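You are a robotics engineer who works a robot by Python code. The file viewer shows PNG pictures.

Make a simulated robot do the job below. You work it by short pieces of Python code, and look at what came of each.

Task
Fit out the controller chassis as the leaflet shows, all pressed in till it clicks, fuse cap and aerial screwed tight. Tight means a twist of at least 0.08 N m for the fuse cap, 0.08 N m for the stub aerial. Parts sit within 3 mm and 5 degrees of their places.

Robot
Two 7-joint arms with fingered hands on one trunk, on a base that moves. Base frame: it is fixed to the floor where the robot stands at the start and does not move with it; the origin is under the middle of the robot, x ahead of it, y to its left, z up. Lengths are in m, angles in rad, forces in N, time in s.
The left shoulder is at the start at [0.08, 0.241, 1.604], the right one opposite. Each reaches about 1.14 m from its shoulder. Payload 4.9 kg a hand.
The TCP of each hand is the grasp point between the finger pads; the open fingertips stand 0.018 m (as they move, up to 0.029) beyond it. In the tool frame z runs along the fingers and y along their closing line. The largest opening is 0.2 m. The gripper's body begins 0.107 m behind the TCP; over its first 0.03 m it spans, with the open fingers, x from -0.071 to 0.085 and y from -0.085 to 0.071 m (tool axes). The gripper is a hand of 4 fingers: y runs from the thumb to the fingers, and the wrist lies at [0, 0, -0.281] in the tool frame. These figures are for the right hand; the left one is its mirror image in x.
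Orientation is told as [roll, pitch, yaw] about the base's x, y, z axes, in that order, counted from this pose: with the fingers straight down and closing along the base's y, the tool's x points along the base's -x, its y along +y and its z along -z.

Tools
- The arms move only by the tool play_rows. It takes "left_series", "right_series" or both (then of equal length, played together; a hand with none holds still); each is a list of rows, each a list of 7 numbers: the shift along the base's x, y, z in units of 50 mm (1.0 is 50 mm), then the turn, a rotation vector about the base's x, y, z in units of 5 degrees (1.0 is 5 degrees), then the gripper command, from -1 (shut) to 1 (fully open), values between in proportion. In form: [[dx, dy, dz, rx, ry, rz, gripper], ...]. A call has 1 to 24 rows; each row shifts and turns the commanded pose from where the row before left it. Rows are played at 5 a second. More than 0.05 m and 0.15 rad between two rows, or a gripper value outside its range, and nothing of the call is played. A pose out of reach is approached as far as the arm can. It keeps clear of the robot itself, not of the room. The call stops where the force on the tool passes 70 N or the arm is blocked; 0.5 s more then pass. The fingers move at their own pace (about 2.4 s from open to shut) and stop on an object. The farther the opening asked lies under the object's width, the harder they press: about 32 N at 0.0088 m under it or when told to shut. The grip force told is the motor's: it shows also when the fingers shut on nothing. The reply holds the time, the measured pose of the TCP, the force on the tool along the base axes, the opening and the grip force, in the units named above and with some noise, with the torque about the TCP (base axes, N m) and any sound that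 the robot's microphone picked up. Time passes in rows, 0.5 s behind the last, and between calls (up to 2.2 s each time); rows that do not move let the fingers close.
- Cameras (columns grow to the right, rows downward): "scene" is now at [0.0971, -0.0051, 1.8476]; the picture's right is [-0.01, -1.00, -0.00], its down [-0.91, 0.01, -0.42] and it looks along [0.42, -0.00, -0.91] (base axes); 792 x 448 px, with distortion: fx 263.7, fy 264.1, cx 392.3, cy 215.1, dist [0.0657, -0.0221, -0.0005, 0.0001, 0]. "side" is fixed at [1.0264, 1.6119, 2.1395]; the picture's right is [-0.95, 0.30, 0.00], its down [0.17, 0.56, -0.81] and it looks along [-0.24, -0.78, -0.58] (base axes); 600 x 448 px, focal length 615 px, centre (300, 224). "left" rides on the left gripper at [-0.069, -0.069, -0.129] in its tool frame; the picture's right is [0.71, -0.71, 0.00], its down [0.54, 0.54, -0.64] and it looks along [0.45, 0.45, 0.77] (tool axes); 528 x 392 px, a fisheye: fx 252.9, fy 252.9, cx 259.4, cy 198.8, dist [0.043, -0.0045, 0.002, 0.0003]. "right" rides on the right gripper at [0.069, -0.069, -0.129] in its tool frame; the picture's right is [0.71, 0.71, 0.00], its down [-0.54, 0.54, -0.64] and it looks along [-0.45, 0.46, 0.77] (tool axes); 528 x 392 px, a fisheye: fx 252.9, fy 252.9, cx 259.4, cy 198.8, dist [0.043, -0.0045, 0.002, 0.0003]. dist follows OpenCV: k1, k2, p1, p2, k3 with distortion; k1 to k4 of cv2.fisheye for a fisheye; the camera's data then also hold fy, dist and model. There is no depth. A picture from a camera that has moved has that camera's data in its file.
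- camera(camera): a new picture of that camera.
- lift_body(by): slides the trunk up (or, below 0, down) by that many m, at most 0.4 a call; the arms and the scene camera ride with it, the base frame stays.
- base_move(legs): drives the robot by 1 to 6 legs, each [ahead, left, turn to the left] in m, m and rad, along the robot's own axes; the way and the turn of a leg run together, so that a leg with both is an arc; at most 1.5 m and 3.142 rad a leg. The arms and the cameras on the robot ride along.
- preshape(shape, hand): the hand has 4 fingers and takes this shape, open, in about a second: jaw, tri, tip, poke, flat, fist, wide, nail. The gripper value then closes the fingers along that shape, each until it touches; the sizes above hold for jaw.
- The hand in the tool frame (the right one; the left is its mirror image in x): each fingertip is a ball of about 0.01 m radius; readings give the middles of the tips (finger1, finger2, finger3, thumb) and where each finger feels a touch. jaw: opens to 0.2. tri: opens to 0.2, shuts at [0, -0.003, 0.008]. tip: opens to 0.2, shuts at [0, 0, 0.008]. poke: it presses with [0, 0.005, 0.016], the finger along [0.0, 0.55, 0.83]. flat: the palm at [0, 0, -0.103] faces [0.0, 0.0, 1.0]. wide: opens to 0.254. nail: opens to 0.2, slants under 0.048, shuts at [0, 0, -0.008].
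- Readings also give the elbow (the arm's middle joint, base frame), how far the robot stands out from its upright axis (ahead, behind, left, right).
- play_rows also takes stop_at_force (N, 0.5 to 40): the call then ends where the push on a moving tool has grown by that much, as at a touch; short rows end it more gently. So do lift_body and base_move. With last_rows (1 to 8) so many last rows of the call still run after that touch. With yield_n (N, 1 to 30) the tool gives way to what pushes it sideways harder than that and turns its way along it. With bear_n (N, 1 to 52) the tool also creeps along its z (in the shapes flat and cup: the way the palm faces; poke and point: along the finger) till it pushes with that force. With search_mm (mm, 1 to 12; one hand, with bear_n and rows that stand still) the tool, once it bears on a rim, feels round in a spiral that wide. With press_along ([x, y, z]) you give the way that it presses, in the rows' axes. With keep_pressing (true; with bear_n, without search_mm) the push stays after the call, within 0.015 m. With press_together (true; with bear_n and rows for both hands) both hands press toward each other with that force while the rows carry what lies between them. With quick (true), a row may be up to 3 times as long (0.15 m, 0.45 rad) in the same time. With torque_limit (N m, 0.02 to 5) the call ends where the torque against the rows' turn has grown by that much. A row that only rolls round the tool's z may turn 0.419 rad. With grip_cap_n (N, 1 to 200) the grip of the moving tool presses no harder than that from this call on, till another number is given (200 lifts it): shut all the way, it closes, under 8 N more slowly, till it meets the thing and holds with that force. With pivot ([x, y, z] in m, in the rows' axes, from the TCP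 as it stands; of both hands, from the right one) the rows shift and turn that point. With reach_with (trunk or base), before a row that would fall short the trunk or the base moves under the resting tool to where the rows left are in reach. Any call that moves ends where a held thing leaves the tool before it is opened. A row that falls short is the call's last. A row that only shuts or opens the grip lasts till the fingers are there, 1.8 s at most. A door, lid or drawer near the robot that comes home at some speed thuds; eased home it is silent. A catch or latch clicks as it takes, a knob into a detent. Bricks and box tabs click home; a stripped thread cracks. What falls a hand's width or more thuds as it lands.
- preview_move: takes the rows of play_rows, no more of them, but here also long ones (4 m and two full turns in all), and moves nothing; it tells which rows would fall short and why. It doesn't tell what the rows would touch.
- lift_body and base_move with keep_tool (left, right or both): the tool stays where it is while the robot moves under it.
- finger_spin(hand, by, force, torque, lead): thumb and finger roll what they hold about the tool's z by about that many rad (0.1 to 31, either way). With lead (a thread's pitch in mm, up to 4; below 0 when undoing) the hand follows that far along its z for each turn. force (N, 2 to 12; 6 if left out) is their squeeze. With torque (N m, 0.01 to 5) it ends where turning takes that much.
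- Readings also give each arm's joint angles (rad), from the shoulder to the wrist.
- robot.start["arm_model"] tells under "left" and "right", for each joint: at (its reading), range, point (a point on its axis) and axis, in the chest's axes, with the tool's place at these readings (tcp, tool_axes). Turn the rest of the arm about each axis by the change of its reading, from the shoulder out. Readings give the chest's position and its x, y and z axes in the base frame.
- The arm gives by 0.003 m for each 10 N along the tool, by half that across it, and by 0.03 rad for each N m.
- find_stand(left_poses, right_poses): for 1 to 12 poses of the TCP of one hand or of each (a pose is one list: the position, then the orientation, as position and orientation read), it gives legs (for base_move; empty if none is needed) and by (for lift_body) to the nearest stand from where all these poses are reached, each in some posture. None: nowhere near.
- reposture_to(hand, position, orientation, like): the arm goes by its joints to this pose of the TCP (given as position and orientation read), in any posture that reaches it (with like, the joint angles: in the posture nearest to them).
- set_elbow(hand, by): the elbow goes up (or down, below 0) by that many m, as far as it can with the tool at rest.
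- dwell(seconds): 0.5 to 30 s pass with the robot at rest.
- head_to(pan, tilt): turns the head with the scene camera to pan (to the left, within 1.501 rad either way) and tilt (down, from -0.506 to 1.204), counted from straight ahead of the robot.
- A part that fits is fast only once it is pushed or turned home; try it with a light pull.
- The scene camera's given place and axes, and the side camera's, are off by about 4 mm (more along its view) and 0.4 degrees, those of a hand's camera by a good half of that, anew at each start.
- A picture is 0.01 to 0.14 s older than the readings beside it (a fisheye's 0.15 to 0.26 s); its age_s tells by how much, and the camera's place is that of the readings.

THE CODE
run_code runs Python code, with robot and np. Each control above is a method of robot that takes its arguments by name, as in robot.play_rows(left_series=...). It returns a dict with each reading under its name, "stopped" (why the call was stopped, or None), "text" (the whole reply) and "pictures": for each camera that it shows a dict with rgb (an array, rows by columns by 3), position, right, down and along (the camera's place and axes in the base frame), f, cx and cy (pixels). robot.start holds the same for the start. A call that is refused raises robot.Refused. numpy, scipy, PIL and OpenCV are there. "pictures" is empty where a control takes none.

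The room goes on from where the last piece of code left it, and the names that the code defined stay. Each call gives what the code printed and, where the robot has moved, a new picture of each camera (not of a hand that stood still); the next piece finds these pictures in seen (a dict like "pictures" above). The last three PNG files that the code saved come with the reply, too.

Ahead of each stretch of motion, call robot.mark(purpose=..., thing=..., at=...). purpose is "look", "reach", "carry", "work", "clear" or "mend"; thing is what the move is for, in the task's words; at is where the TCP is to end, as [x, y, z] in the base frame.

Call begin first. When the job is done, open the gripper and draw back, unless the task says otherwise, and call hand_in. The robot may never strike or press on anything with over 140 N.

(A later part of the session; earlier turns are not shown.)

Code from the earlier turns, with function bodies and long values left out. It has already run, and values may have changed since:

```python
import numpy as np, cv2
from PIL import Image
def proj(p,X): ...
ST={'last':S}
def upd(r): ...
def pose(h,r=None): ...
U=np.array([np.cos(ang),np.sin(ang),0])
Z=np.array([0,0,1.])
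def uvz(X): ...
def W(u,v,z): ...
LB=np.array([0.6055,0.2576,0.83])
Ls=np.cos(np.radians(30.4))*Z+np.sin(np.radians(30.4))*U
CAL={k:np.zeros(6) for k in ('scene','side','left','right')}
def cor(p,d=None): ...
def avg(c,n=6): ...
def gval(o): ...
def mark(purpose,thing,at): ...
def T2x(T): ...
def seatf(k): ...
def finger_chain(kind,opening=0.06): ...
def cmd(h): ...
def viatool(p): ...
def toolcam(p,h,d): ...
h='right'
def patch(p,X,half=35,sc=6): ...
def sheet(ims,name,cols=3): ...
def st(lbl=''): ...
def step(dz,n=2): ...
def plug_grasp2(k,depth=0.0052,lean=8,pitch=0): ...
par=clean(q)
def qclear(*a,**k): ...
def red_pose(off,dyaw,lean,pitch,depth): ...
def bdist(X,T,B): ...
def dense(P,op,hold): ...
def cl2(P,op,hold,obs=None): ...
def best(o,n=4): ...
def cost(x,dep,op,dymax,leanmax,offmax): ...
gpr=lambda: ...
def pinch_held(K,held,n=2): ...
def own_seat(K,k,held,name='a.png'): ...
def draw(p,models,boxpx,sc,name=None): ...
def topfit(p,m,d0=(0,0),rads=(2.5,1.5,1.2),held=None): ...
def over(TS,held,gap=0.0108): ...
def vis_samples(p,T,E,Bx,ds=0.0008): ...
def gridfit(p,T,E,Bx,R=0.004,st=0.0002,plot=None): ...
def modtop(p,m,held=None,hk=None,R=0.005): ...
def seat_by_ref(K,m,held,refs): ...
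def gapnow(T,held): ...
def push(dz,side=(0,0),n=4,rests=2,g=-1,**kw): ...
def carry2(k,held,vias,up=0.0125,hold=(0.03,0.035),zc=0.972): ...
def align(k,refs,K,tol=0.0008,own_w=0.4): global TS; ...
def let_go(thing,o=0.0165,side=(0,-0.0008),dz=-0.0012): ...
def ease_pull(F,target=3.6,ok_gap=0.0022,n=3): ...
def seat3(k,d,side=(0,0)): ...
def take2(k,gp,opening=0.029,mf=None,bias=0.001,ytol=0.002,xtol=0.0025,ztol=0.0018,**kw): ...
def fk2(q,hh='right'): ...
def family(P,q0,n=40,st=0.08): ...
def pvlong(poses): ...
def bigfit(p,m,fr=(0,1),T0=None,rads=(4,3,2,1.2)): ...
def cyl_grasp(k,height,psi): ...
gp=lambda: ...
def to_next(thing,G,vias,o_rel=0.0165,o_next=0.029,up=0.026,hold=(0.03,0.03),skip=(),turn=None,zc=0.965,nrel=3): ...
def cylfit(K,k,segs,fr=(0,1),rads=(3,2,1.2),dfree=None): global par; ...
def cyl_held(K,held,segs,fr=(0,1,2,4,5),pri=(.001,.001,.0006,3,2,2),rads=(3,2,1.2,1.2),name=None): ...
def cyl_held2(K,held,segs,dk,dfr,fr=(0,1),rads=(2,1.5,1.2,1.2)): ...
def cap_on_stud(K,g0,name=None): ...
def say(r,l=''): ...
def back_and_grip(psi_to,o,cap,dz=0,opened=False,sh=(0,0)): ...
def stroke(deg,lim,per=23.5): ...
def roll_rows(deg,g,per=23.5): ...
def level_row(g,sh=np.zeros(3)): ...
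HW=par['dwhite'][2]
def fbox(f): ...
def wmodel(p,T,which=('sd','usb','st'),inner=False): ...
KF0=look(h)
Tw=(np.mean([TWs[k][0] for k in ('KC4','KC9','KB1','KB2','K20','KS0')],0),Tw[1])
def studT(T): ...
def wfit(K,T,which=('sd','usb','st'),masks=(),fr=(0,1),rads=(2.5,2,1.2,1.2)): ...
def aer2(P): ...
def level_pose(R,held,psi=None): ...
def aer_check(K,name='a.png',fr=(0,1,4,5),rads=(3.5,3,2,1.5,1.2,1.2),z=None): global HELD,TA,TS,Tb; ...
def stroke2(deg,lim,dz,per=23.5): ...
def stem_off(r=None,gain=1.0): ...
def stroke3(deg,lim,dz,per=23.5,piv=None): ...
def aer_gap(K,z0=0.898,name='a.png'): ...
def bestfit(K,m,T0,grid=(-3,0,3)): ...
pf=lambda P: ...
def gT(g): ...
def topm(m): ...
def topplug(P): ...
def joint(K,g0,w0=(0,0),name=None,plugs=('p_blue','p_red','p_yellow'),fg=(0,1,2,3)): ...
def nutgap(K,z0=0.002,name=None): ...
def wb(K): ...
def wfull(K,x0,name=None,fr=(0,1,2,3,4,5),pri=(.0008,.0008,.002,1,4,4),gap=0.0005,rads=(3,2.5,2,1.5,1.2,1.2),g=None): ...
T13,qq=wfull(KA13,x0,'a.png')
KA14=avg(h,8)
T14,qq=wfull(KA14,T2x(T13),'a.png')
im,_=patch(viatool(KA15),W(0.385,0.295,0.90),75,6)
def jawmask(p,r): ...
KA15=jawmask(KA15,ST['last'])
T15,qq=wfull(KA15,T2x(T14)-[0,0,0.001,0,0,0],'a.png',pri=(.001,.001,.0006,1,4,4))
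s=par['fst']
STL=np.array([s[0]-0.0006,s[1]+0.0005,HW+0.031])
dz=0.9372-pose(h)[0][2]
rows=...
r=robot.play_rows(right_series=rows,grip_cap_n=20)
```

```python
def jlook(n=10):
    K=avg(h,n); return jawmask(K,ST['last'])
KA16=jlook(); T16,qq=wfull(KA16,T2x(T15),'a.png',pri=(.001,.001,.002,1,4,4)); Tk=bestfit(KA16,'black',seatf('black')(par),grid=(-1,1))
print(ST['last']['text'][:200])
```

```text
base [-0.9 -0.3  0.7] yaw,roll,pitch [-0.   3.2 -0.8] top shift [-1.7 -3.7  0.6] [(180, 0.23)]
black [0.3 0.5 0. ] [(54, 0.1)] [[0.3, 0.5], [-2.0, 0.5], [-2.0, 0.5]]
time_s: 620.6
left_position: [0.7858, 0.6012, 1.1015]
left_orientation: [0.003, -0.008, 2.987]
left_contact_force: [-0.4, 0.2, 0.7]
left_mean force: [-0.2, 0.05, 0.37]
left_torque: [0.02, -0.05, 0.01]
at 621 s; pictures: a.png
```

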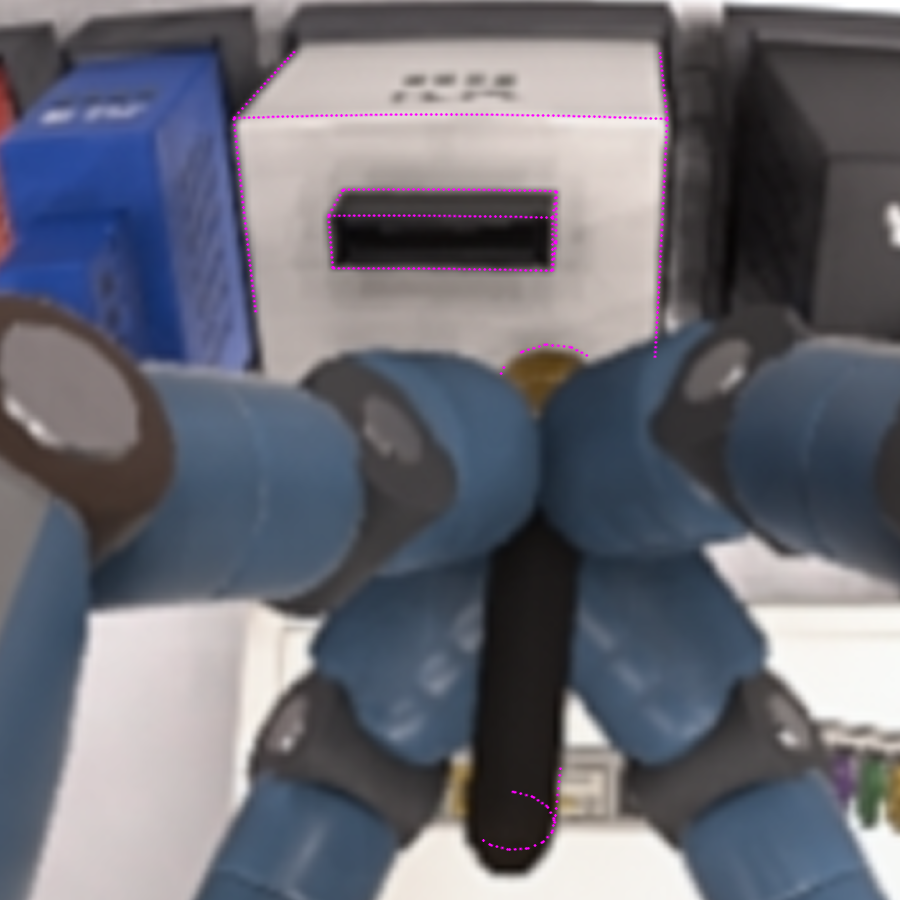

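```python
def mv(du,dv,dz,n=3,rests=2,g=-1,**kw):
    rows=[[*map(float,W(du,dv,dz)/n/0.05),0,0,0,float(g)] for i in range(n)]+[[0,0,0,0,0,0,float(g)]]*rests
    r=robot.play_rows(right_series=rows,**kw); upd(r); say(r,'mv'); F=uvz(np.array(r.get('right_mean force',r['right_contact_force']))); print('   meanF',F.round(1),'cmd',uvz(cmd(h)[0]),r['right_fingertips']); return F,r
mark('mend','white module',W(0.3938,0.302,0.933))
F,r=mv(0.0008,0.0040,-0.0055,n=5)
KA17=jlook(); T17,qq=wfull(KA17,T2x(T16)*[1,1,1,1,0.2,0.7],'a.png',pri=(.001,.001,.002,1,4,4),rads=(4,3,2.5,2,1.5,1.2)); Tk=bestfit(KA17,'black',seatf('black')(par),grid=(-1,1))
```

```text
mv t 622.2 [0.3935 0.3008 0.9362] psi -44.8 F [ 1.3 -1.4  5.6] T [-0.03, -0.02, 0.02] open 0.025 grip 20.6 None None [[0.0057, -0.0013, 0.0037], [-0.0006, 0.0048, 0.0047], [-0.0063, 0.0, 0.0041], [0.0, -0.0081, 0.0027]]
   meanF [ 1.1 -2.   6.1] cmd [0.3939 0.3016 0.9321] [[0.0132, -0.001, 0.0042], [0.0004, 0.0121, 0.004], [-0.0126, -0.001, 0.0039], [0.0007, -0.0147, 0.0034]]
base [-0.7 -0.6  0.8] yaw,roll,pitch [ 0.1  1.4 -1. ] top shift [-1.7 -2.   0.8] [(170, 0.27)]
black [0.3 1.  0. ] [(55, 0.15)] [[0.3, 1.0], [0.3, 1.0], [0.3, 1.0]]
at 622 s; pictures: scene, side, a.png
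```

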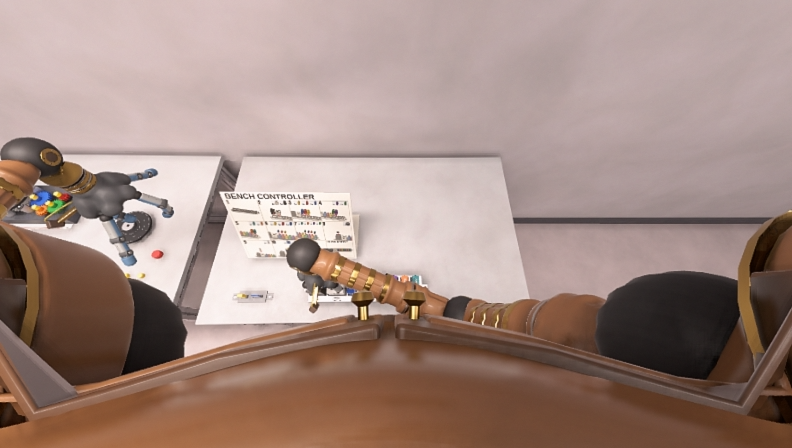

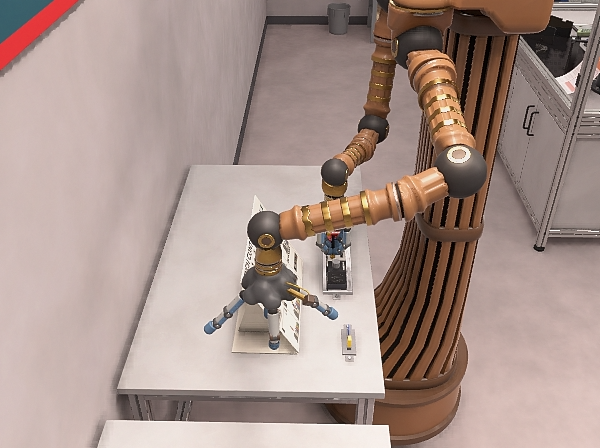

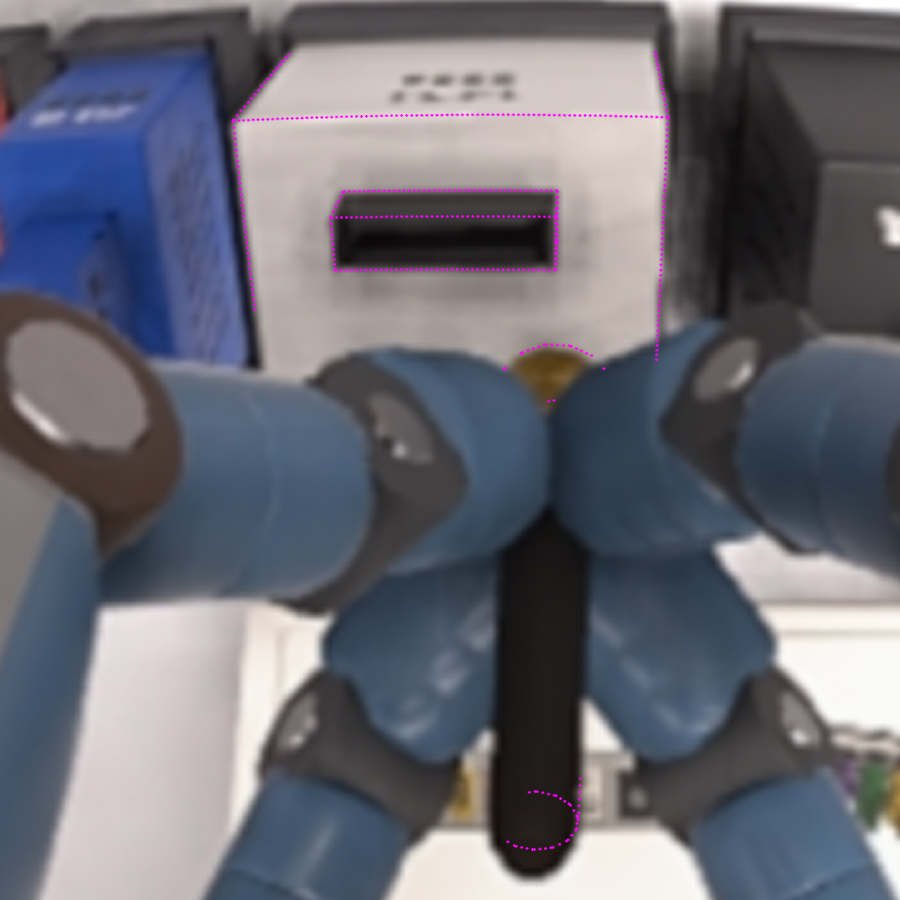

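```python
F,r=mv(0.0012,0.0016,-0.0036,n=4)
KA18=jlook(); T18,qq=wfull(KA18,T2x(T17)*[1,1,1,1,0.2,0.3],'a.png',pri=(.001,.001,.002,1,4,4),rads=(4,3,2.5,2,1.5,1.2)); Tk=bestfit(KA18,'black',seatf('black')(par),grid=(-1,1))
```

```text
mv t 623.5 [0.395  0.3043 0.9345] psi -45.0 F [ 0.2 -3.5 12.7] T [-0.09, 0.05, 0.0] open 0.0249 grip 20.1 None None [[0.0062, -0.0007, 0.0042], [0.0002, 0.0048, 0.0042], [-0.0054, 0.0011, 0.0036], [-0.0002, -0.0077, 0.003]]
   meanF [ 0.  -3.2 12.6] cmd [0.3951 0.3032 0.9288] [[0.0129, -0.0014, 0.0028], [0.0004, 0.0121, 0.004], [-0.0131, 0.0001, 0.0035], [0.0006, -0.0133, 0.003]]
base [-0.6 -0.4  0.3] yaw,roll,pitch [ 0.3 -0.9 -0. ] top shift [-0.7  0.5  0.3] [(181, 0.3)]
black [0.9 1.9 0. ] [(54, 0.15)] [[0.9, -0.8], [-0.3, 1.8], [-1.8, -0.6]]
at 624 s; pictures: scene, side, a.png
```

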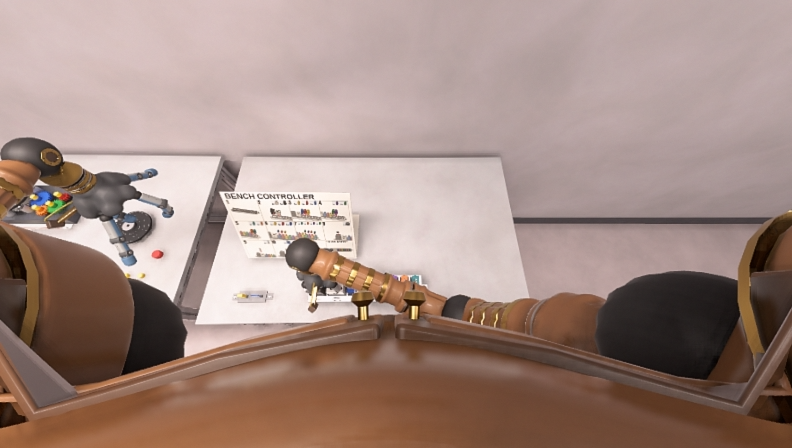

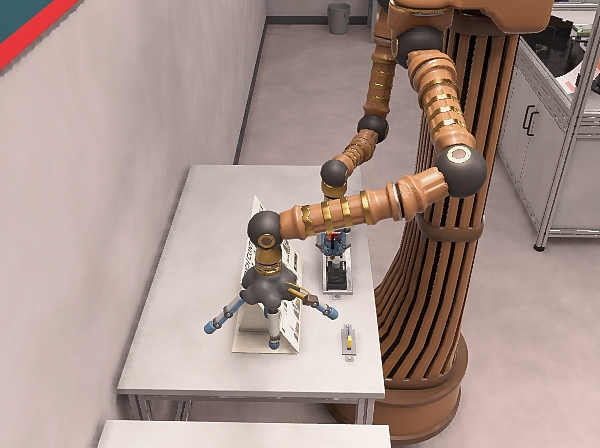

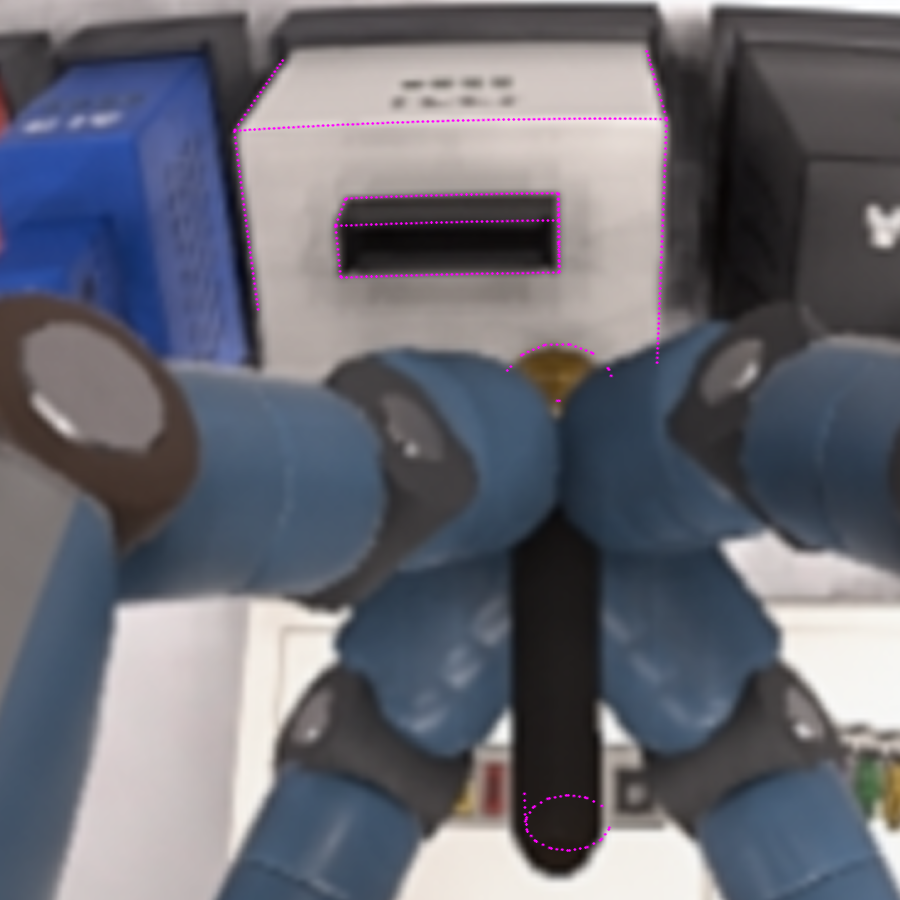

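```python
mark('work','stub aerial',W(0.3948,0.3025,0.935))
F,r=mv(-0.0001,-0.0009,0.0042,n=3)
r=stroke3(66,0.11,0,per=3.0); print(r['right_fingertips'])
```

```text
mv t 624.6 [0.3949 0.3039 0.935 ] psi -44.8 F [0.6 0.8 4.5] T [-0.04, 0.04, -0.01] open 0.0246 grip 20.3 None None [[0.0052, -0.0009, 0.0036], [0.0, 0.0057, 0.0046], [-0.0065, 0.0001, 0.0033], [0.0003, -0.0075, 0.0036]]
   meanF [0.9 1.3 4.9] cmd [0.3948 0.3019 0.933 ] [[0.013, -0.0004, 0.0044], [0.0004, 0.0121, 0.004], [-0.0131, 0.0001, 0.0035], [0.0006, -0.0133, 0.003]]
turn t 627.6 [0.3946 0.3032 0.9342] psi -65.6 F [1.1 0.9 0.4] T [-0.01, 0.0, 0.13] open 0.0244 grip 20.2 None stopped in row 8 (right hand): the torque grew by the amount asked; the commanded pose is now the measured one [[0.0069, -0.0021, 0.0038], [0.001, 0.0048, 0.004], [-0.0052, 0.0003, 0.0039], [0.0001, -0.0069, 0.0045]]
   mean None cmd [0.3947 0.3028 0.9337]
[[0.0134, -0.0018, 0.0038], [0.0011, 0.0121, 0.0032], [-0.013, 0.0018, 0.004], [0.0006, -0.0133, 0.003]]
at 628 s; pictures: scene, right, side
```

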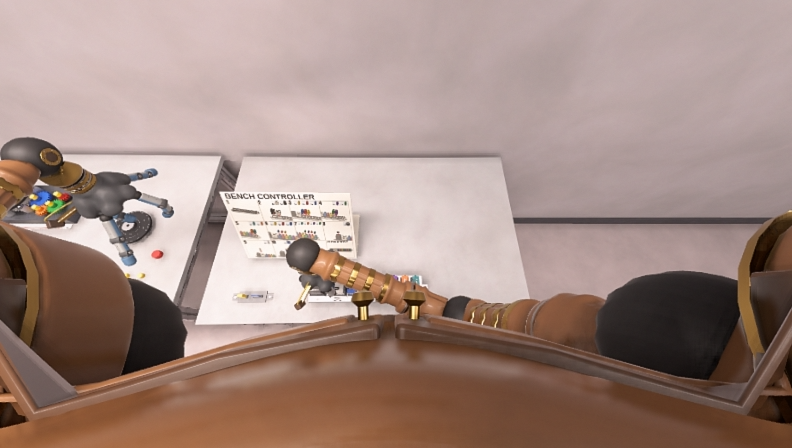

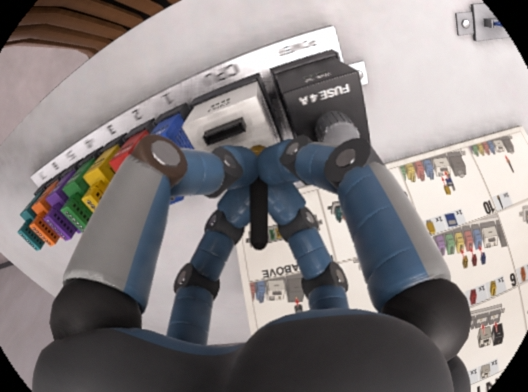

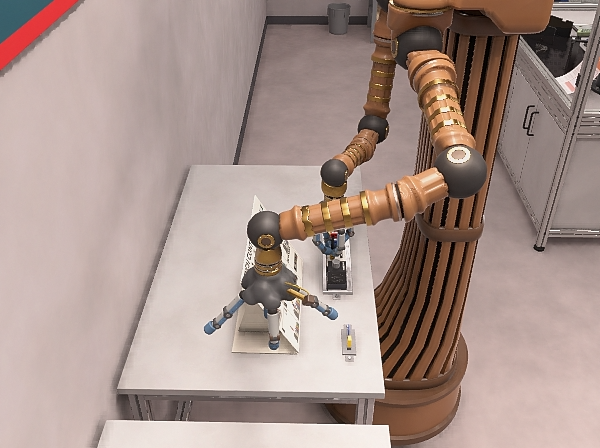

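```python
F,r=mv(0.0002,0.0002,0.0026,n=3)
if F[2]>-3.3 and not r.get('heard'): F,r=mv(0,0,0.0011,n=1)
```

```text
mv t 629.1 [0.396  0.3023 0.9366] psi -65.9 F [ 3.7 -6.3 -0.4] T [0.0, 0.05, 0.0] open 0.023 grip 20.2 None None [[0.0013, 0.0067, -0.0017], [-0.0045, 0.0029, -0.001], [-0.0052, -0.0055, 0.0018], [0.0, -0.0094, 0.0038]]
   meanF [ 2.8 -4.1 -0.2] cmd [0.395  0.3035 0.9368] [[0.0036, 0.0105, -0.0021], [-0.0102, 0.0048, -0.0015], [-0.0106, -0.0081, 0.0031], [-0.0009, -0.016, 0.0038]]
mv t 630.2 [0.3958 0.3014 0.9375] psi -66.0 F [ 2.2 -4.6 -0.9] T [-0.05, 0.03, 0.01] open 0.0199 grip 20.1 None None [[0.0016, 0.0059, -0.0014], None, [-0.0068, -0.0038, 0.0025], [0.0001, -0.0081, 0.0051]]
   meanF [ 2.7 -4.2 -0.1] cmd [0.3947 0.3029 0.9384] [[0.0047, 0.0113, -0.0008], [-0.0104, 0.0046, 0.0021], [-0.0104, -0.0065, 0.0035], [-0.0002, -0.0145, 0.0055]]
at 630 s; pictures: scene, right, side
```

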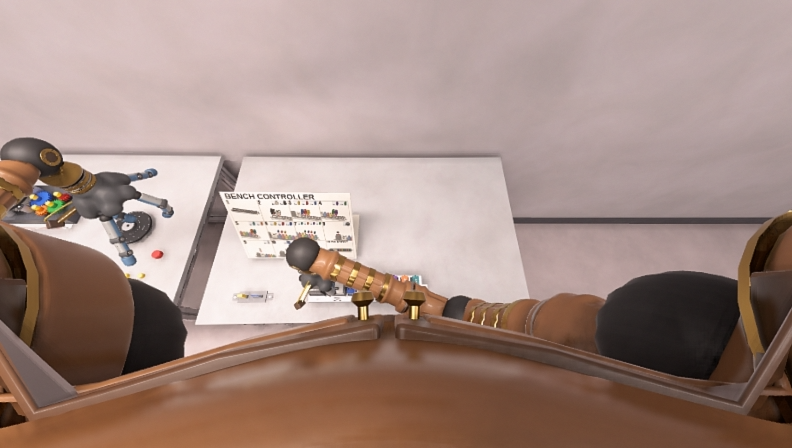

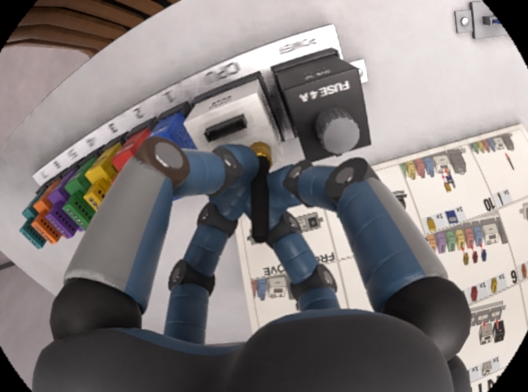

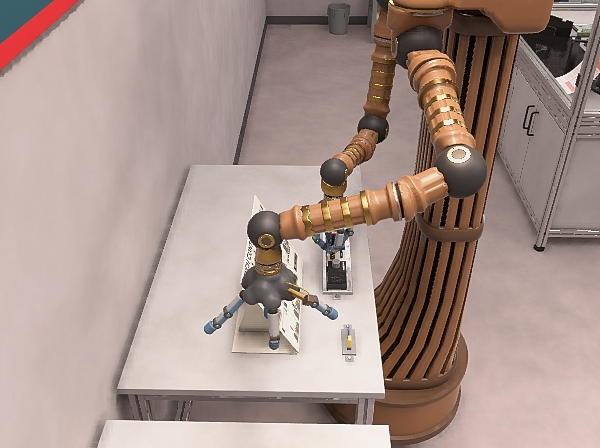

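```python
mark('mend','stub aerial',pose(h)[0])
r=robot.play_rows(right_series=[[0,0,0,0,0,0,gval(0.030)]]*2); upd(r); say(r,'open'); print(r['right_fingertips'], r.get('right_mean force'),uvz(cmd(h)[0]))
KA19=jlook(); T19,qq=wfull(KA19,T2x(T18),'a.png',pri=(.001,.001,.002,1,4,4),rads=(4,3,2.5,2,1.5,1.2)); Tk=bestfit(KA19,'black',seatf('black')(par),grid=(-1,1))
```

```text
open t 632.4 [0.3961 0.3012 0.9376] psi -65.9 F [-0.2  0.6  1. ] T [0.0, 0.0, 0.01] open 0.0272 grip 0.1 None None [[0.0049, 0.0031, 0.0006], None, None, None]
[[0.0107, 0.011, -0.0018], [-0.01, 0.0097, 0.0014], [-0.015, -0.007, 0.004], [-0.0009, -0.018, 0.0053]] [0.24, -0.76, 0.37] [0.3948 0.303  0.9379]
base [-0.7 -0.4  0.3] yaw,roll,pitch [ 0.3  0.3 -0.6] top shift [-1.3 -0.8  0.3] [(173, 0.2)]
black [0.6 0.1 0. ] [(94, 0.17)] [[0.6, 0.1], [0.6, 0.1], [0.6, 0.1]]
at 632 s; pictures: scene, right, side, a.png
```

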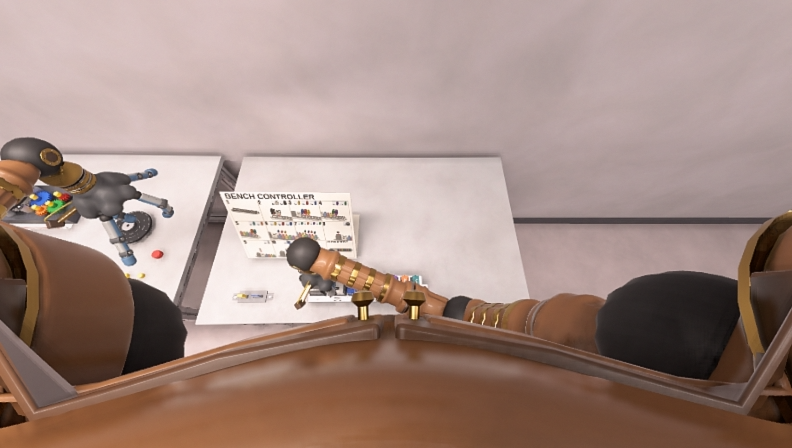

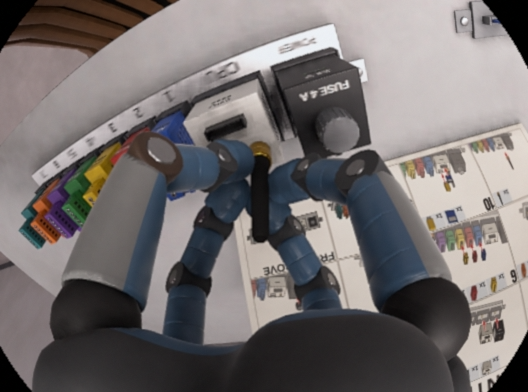

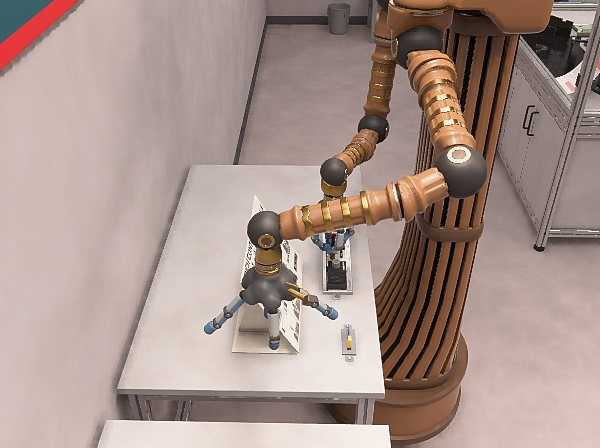

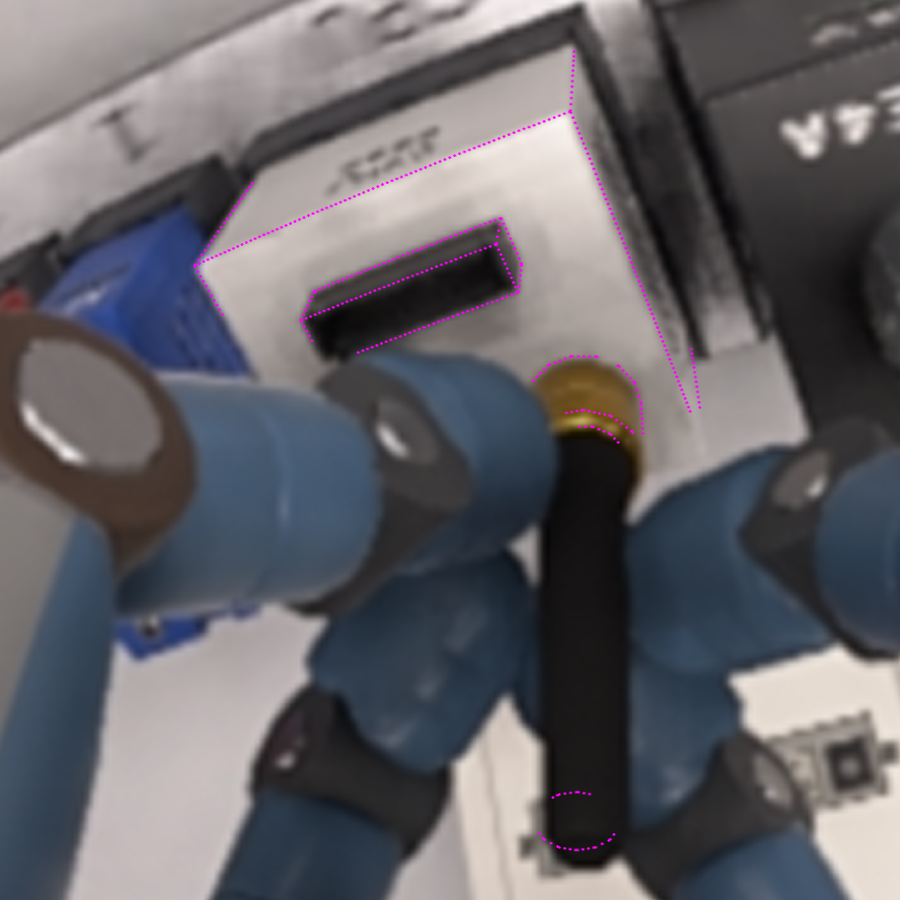

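```python
mark('mend','stub aerial',W(0.3945,0.302,0.935))
rows=[[0,0,0,0,0,0,gval(0.055)]]+[[*map(float,W(-0.0002,-0.0003,-0.001)/0.05),0,0,7/5,gval(0.055)] for i in range(3)]
r=robot.play_rows(right_series=rows); upd(r); say(r,'open'); print(r['right_fingertips'], r.get('right_mean force'),uvz(cmd(h)[0]))
KA20=jlook(); T20,qq=wfull(KA20,T2x(T19),'a.png',pri=(.001,.001,.002,1,4,4),rads=(4,3,2.5,2,1.5,1.2)); Tk=bestfit(KA20,'black',seatf('black')(par),grid=(-1,1))
S=T20[0]+T20[1]@(STL+[0.0005,0,0]); print('stem',uvz(S),'in tool',pose(h)[1].T@(S-pose(h)[0]))
```

```text
open t 634.2 [0.3946 0.3023 0.9344] psi -44.8 F [ 0.6 -0.3 -1.7] T [-0.02, 0.03, 0.06] open 0.0546 grip 0.1 None None None
[[0.0378, -0.0002, 0.0088], [-0.0004, 0.037, 0.008], [-0.0369, -0.0004, 0.0075], [0.0007, -0.0369, 0.0083]] None [0.3948 0.3022 0.9351]
base [-0.4 -0.6  0.1] yaw,roll,pitch [ 0.2 -0.2 -1. ] top shift [-1.4 -0.4  0.1] [(296, 0.25)]
black [ 0.2 -0.1  0. ] [(55, 0.3)] [[0.2, -0.1], [0.2, -0.1], [0.1, -0.1]]
stem [0.3934 0.3028 0.9267] in tool [ 0.0012 -0.0005  0.0077]
at 634 s; pictures: scene, right, side, a.png
```

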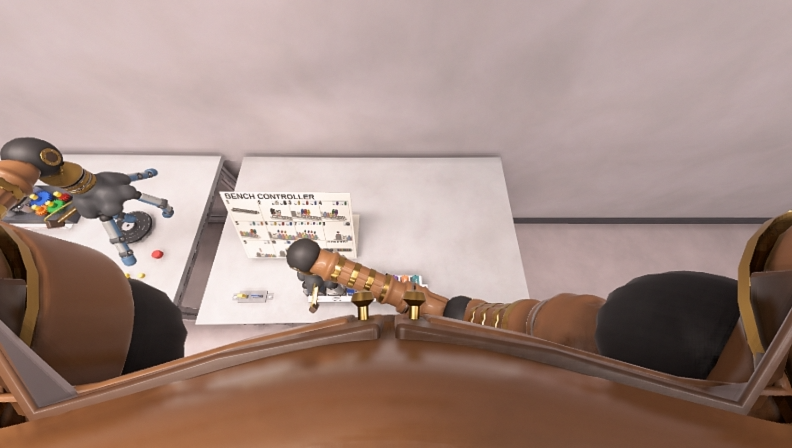

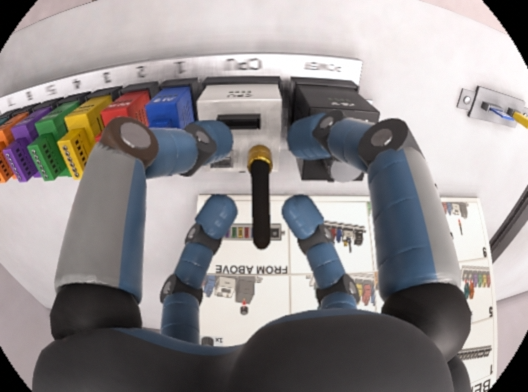

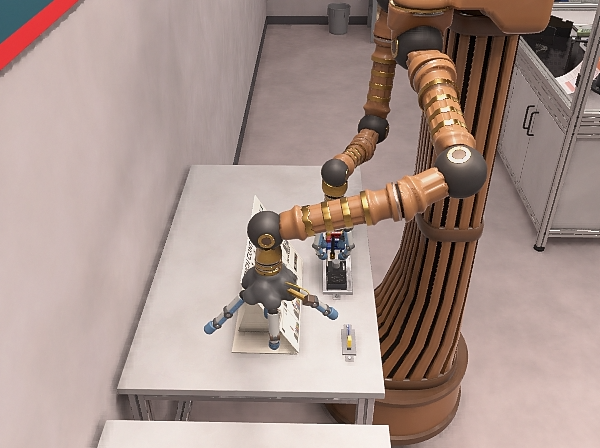

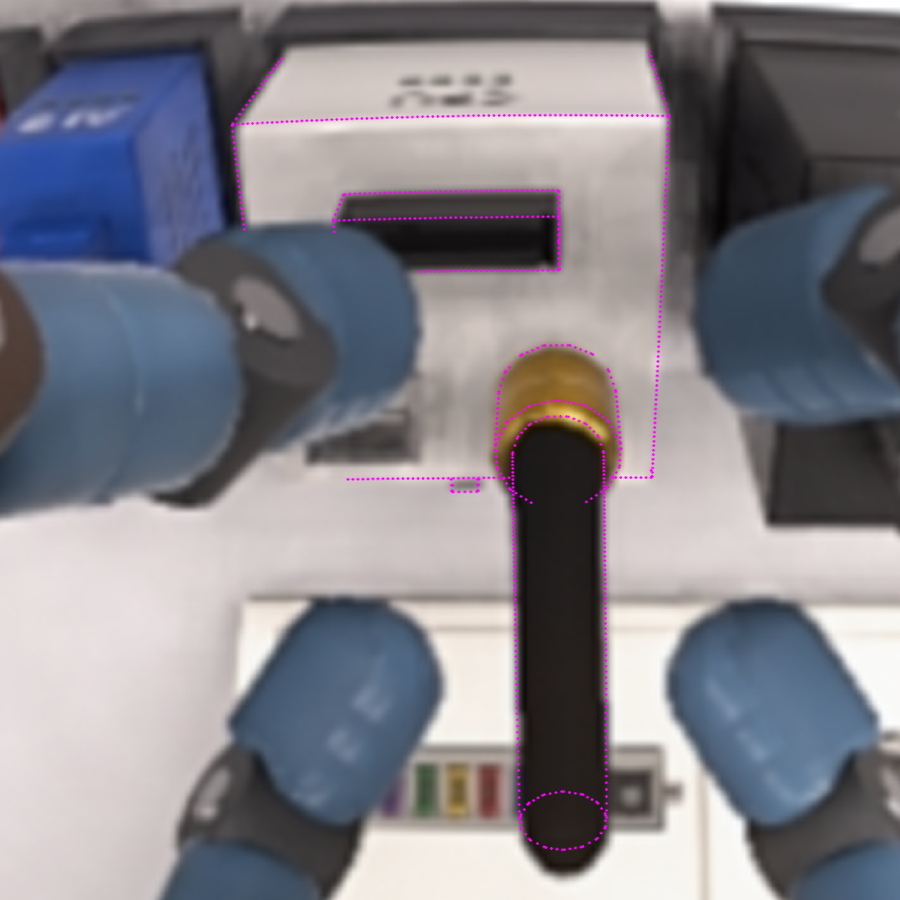

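```python
mark('work','stub aerial',W(0.3943,0.3025,0.935))
s=W(-0.0003,0.0002,0)/0.05
r=robot.play_rows(right_series=[[*map(float,s),0,0,0,gval(0.04)],[0,0,0,0,0,0,-1],[0,0,0,0,0,0,-1]],grip_cap_n=14); upd(r); say(r,'grip'); print(r['right_fingertips'],r.get('right_mean force'))
f=np.array(r['right_fingertips']); assert all(t is not None for t in r['right_touch']) and abs(f[0,1])<0.003 and abs(f[1,0])<0.003
r=stroke3(40,0.11,0,per=2.5); print(r['right_fingertips'])
r=robot.dwell(seconds=0.5); upd(r); say(r,'hold'); print(r['right_fingertips'])
```

```text
grip t 636.8 [0.3941 0.3024 0.9346] psi -44.8 F [0.2 0.2 0.6] T [-0.02, 0.02, -0.02] open 0.0085 grip 9.5 None None [[0.0062, -0.0005, 0.0081], [0.0008, 0.0078, 0.0085], [-0.0066, -0.0002, 0.0085], [-0.0003, -0.0061, 0.0086]]
[[0.0142, -0.0003, 0.0083], [-0.0002, 0.014, 0.0074], [-0.0143, -0.0007, 0.0067], [-0.0004, -0.0133, 0.0083]] [-0.32, 0.31, -0.03]
turn t 639.2 [0.3944 0.3021 0.9344] psi -59.6 F [-0.1 -0.7 -0.5] T [0.05, 0.01, 0.12] open 0.0091 grip 13.6 None stopped in row 7 (right hand): the torque grew by the amount asked; the commanded pose is now the measured one [[0.0066, 0.0004, 0.0083], [0.0004, 0.0068, 0.0084], [-0.0062, 0.0006, 0.0062], [-0.0004, -0.0056, 0.0082]]
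   mean None cmd [0.394  0.3021 0.9353]
[[0.0143, -0.0008, 0.0082], [0.0021, 0.0138, 0.0077], [-0.0124, 0.0013, 0.0078], [-0.0004, -0.0133, 0.0083]]
hold t 639.7 [0.3944 0.3021 0.9344] psi -59.6 F [-1.  -0.4  0.5] T [0.01, 0.04, 0.17] open 0.0092 grip 14.0 None None [[0.0073, -0.0002, 0.0089], [0.0013, 0.0067, 0.0076], [-0.0062, 0.0, 0.0076], [-0.0006, -0.0065, 0.0076]]
[[0.0143, -0.0008, 0.0082], [0.0021, 0.0138, 0.0077], [-0.0124, 0.0013, 0.0078], [-0.0004, -0.0133, 0.0083]]
at 640 s; pictures: scene, right, side
```

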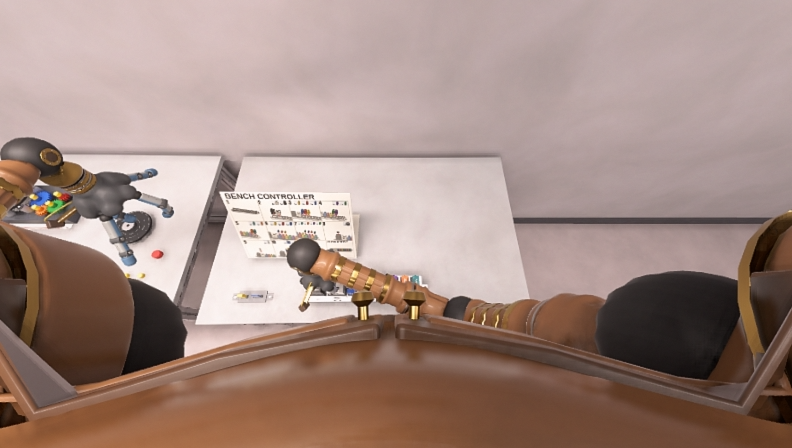

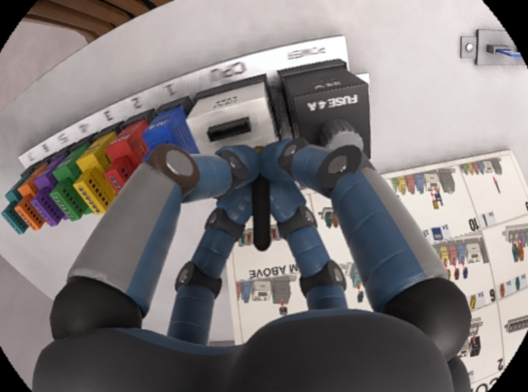

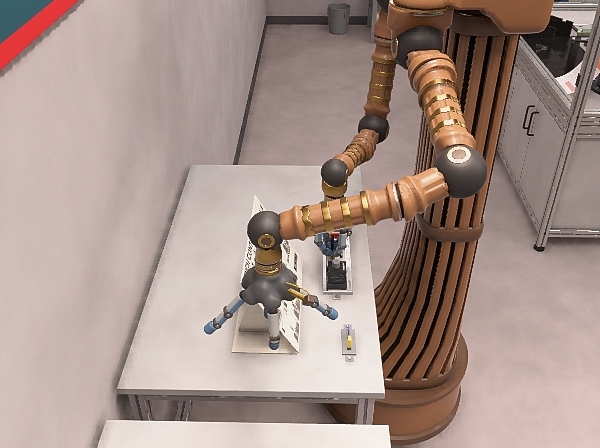

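```python
rows=[[0,0,0.0008/0.05,0,0,1.7/5,-1] for i in range(3)]+[[0,0,0,0,0,0,-1]]*2
r=robot.play_rows(right_series=rows); upd(r); say(r,'pull'); print(r['right_fingertips'],uvz(np.array(r['right_mean force'])))
```

```text
pull t 641.2 [0.3928 0.3023 0.9339] psi -54.5 F [-1.8 -0.1 -5.5] T [0.05, 0.03, 0.12] open 0.0092 grip 14.2 None None [[0.0071, -0.0004, 0.0082], [0.0001, 0.0071, 0.0077], [-0.0058, -0.0001, 0.0083], [0.0004, -0.0058, 0.008]]
[[0.0139, -0.0002, 0.0081], [0.0, 0.014, 0.0078], [-0.0136, 0.0, 0.0062], [-0.0004, -0.0133, 0.0083]] [-1.1182  0.4028 -5.22  ]
at 641 s; pictures: scene, right, side
```

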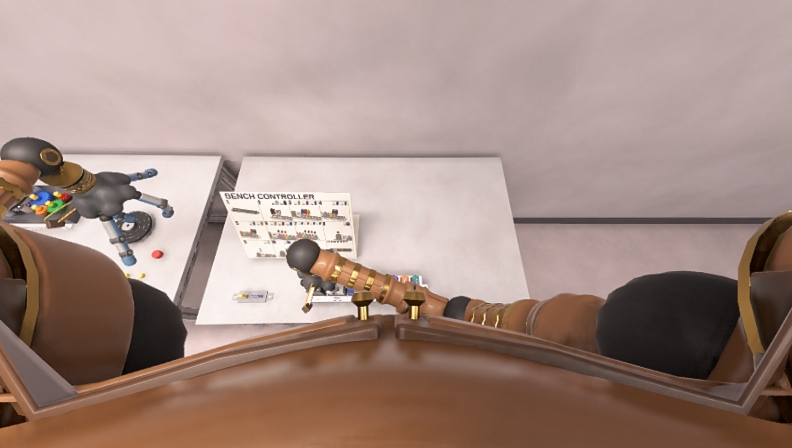

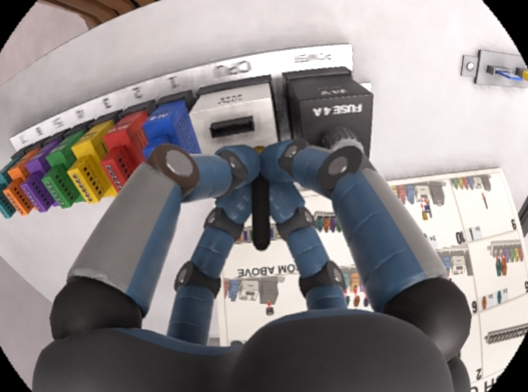

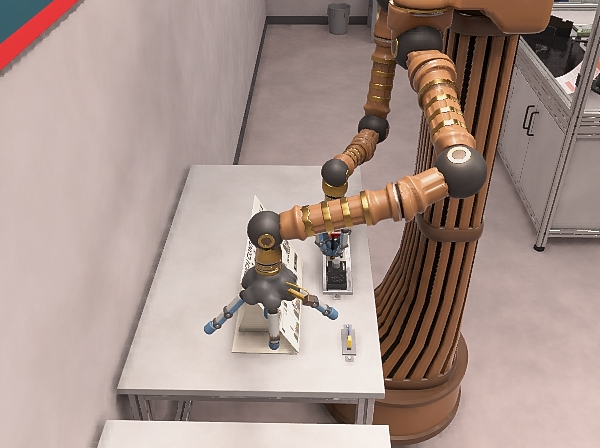

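```python
ims=[]; HC=W(0.352,0.595,0.85)
names=[]
for k,v in list(globals().items()):
    if isinstance(v,dict) and 'rgb' in v and 'position' in v and v.get('cam') in ('left','right') and len(k)>1:
        try:
            p=viatool(v) if 'tool' in v and v['cam']=='right' else cor(v); d=np.linalg.norm(p['position']-HC); c=proj(p,HC)
            if 25<c[0]<505 and 20<c[1]<300 and np.hypot(c[0]-259,c[1]-199)<270 and (HC-p['position'])@p['along']>0 and d<0.45:
                m=v.get('mask'); vis=(m is None) or not m[int(c[1]),int(c[0])]
                if vis: names.append((round(float(d),3),k,uvz(p['position']).round(2).tolist(),c.round().tolist()))
        except Exception as ex: pass
names.sort(); 
for n in names: print(n)
```

```text
(0.258, 'K45', [0.28, 0.38, 0.97], [257.0, 295.0])
(0.26, 'K46', [0.28, 0.38, 0.97], [256.0, 294.0])
(0.273, 'K44', [0.29, 0.38, 1.0], [256.0, 271.0])
(0.387, 'KA5', [0.49, 0.32, 1.08], [31.0, 152.0])
(0.387, 'KA8', [0.49, 0.32, 1.08], [28.0, 138.0])
(0.39, 'KA15', [0.29, 0.3, 1.1], [493.0, 111.0])
(0.39, 'KA4', [0.49, 0.32, 1.08], [32.0, 152.0])
(0.39, 'KA6', [0.5, 0.32, 1.08], [32.0, 153.0])
(0.398, 'Km', [0.38, 0.26, 1.07], [280.0, 276.0])
(0.406, 'KA3', [0.49, 0.31, 1.1], [44.0, 143.0])
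(0.408, 'KC4', [0.39, 0.26, 1.08], [280.0, 268.0])
(0.413, 'LT1', [0.5, 0.67, 1.23], [335.0, 95.0])
(0.436, 'LT2', [0.53, 0.77, 1.21], [421.0, 70.0])
at 641 s; pictures: none, as the robot has not moved
```

```python
def vcam(K): return viatool(K) if ('tool' in K and K['cam']=='right') else cor(K)
def rectify(K,X,half=0.06,px=600,up=None):
    p=vcam(K) if K.get('cam') in ('left','right') else cor(K); d=X-p['position']; D=np.linalg.norm(d); d=d/D
    upv=Z if up is None else up; rgt=np.cross(d,upv); rgt/=np.linalg.norm(rgt); dn=np.cross(d,rgt)
    s=np.linspace(-half,half,px); xx,yy=np.meshgrid(s,s); P=X+xx[...,None]*rgt+yy[...,None]*dn
    uv=proj(p,P.reshape(-1,3)).reshape(px,px,2).astype(np.float32)
    return Image.fromarray(cv2.remap(K['rgb'],uv[...,0],uv[...,1],cv2.INTER_CUBIC))
KA21=jlook()
ims=[rectify(globals()[k],HC,0.06,500) for k in ('K44','K45','KA3','KA8','KA15','KA20','KC4','LT1')]
sheet(ims,'a.png',4)
SD_=avg('side',12); SC=avg('scene',12)
sheet([rectify(SD_,HC,0.08,600),rectify(SC,HC,0.08,600,up=U),rectify(KF0,HC,0.08,600)],'b.png',3)
print('LB',uvz(LB),uvz(Ls))
```

```text
LB [0.4909 0.4381 0.83  ] [0.506  0.     0.8625]
at 641 s; pictures: a.png, b.png
```

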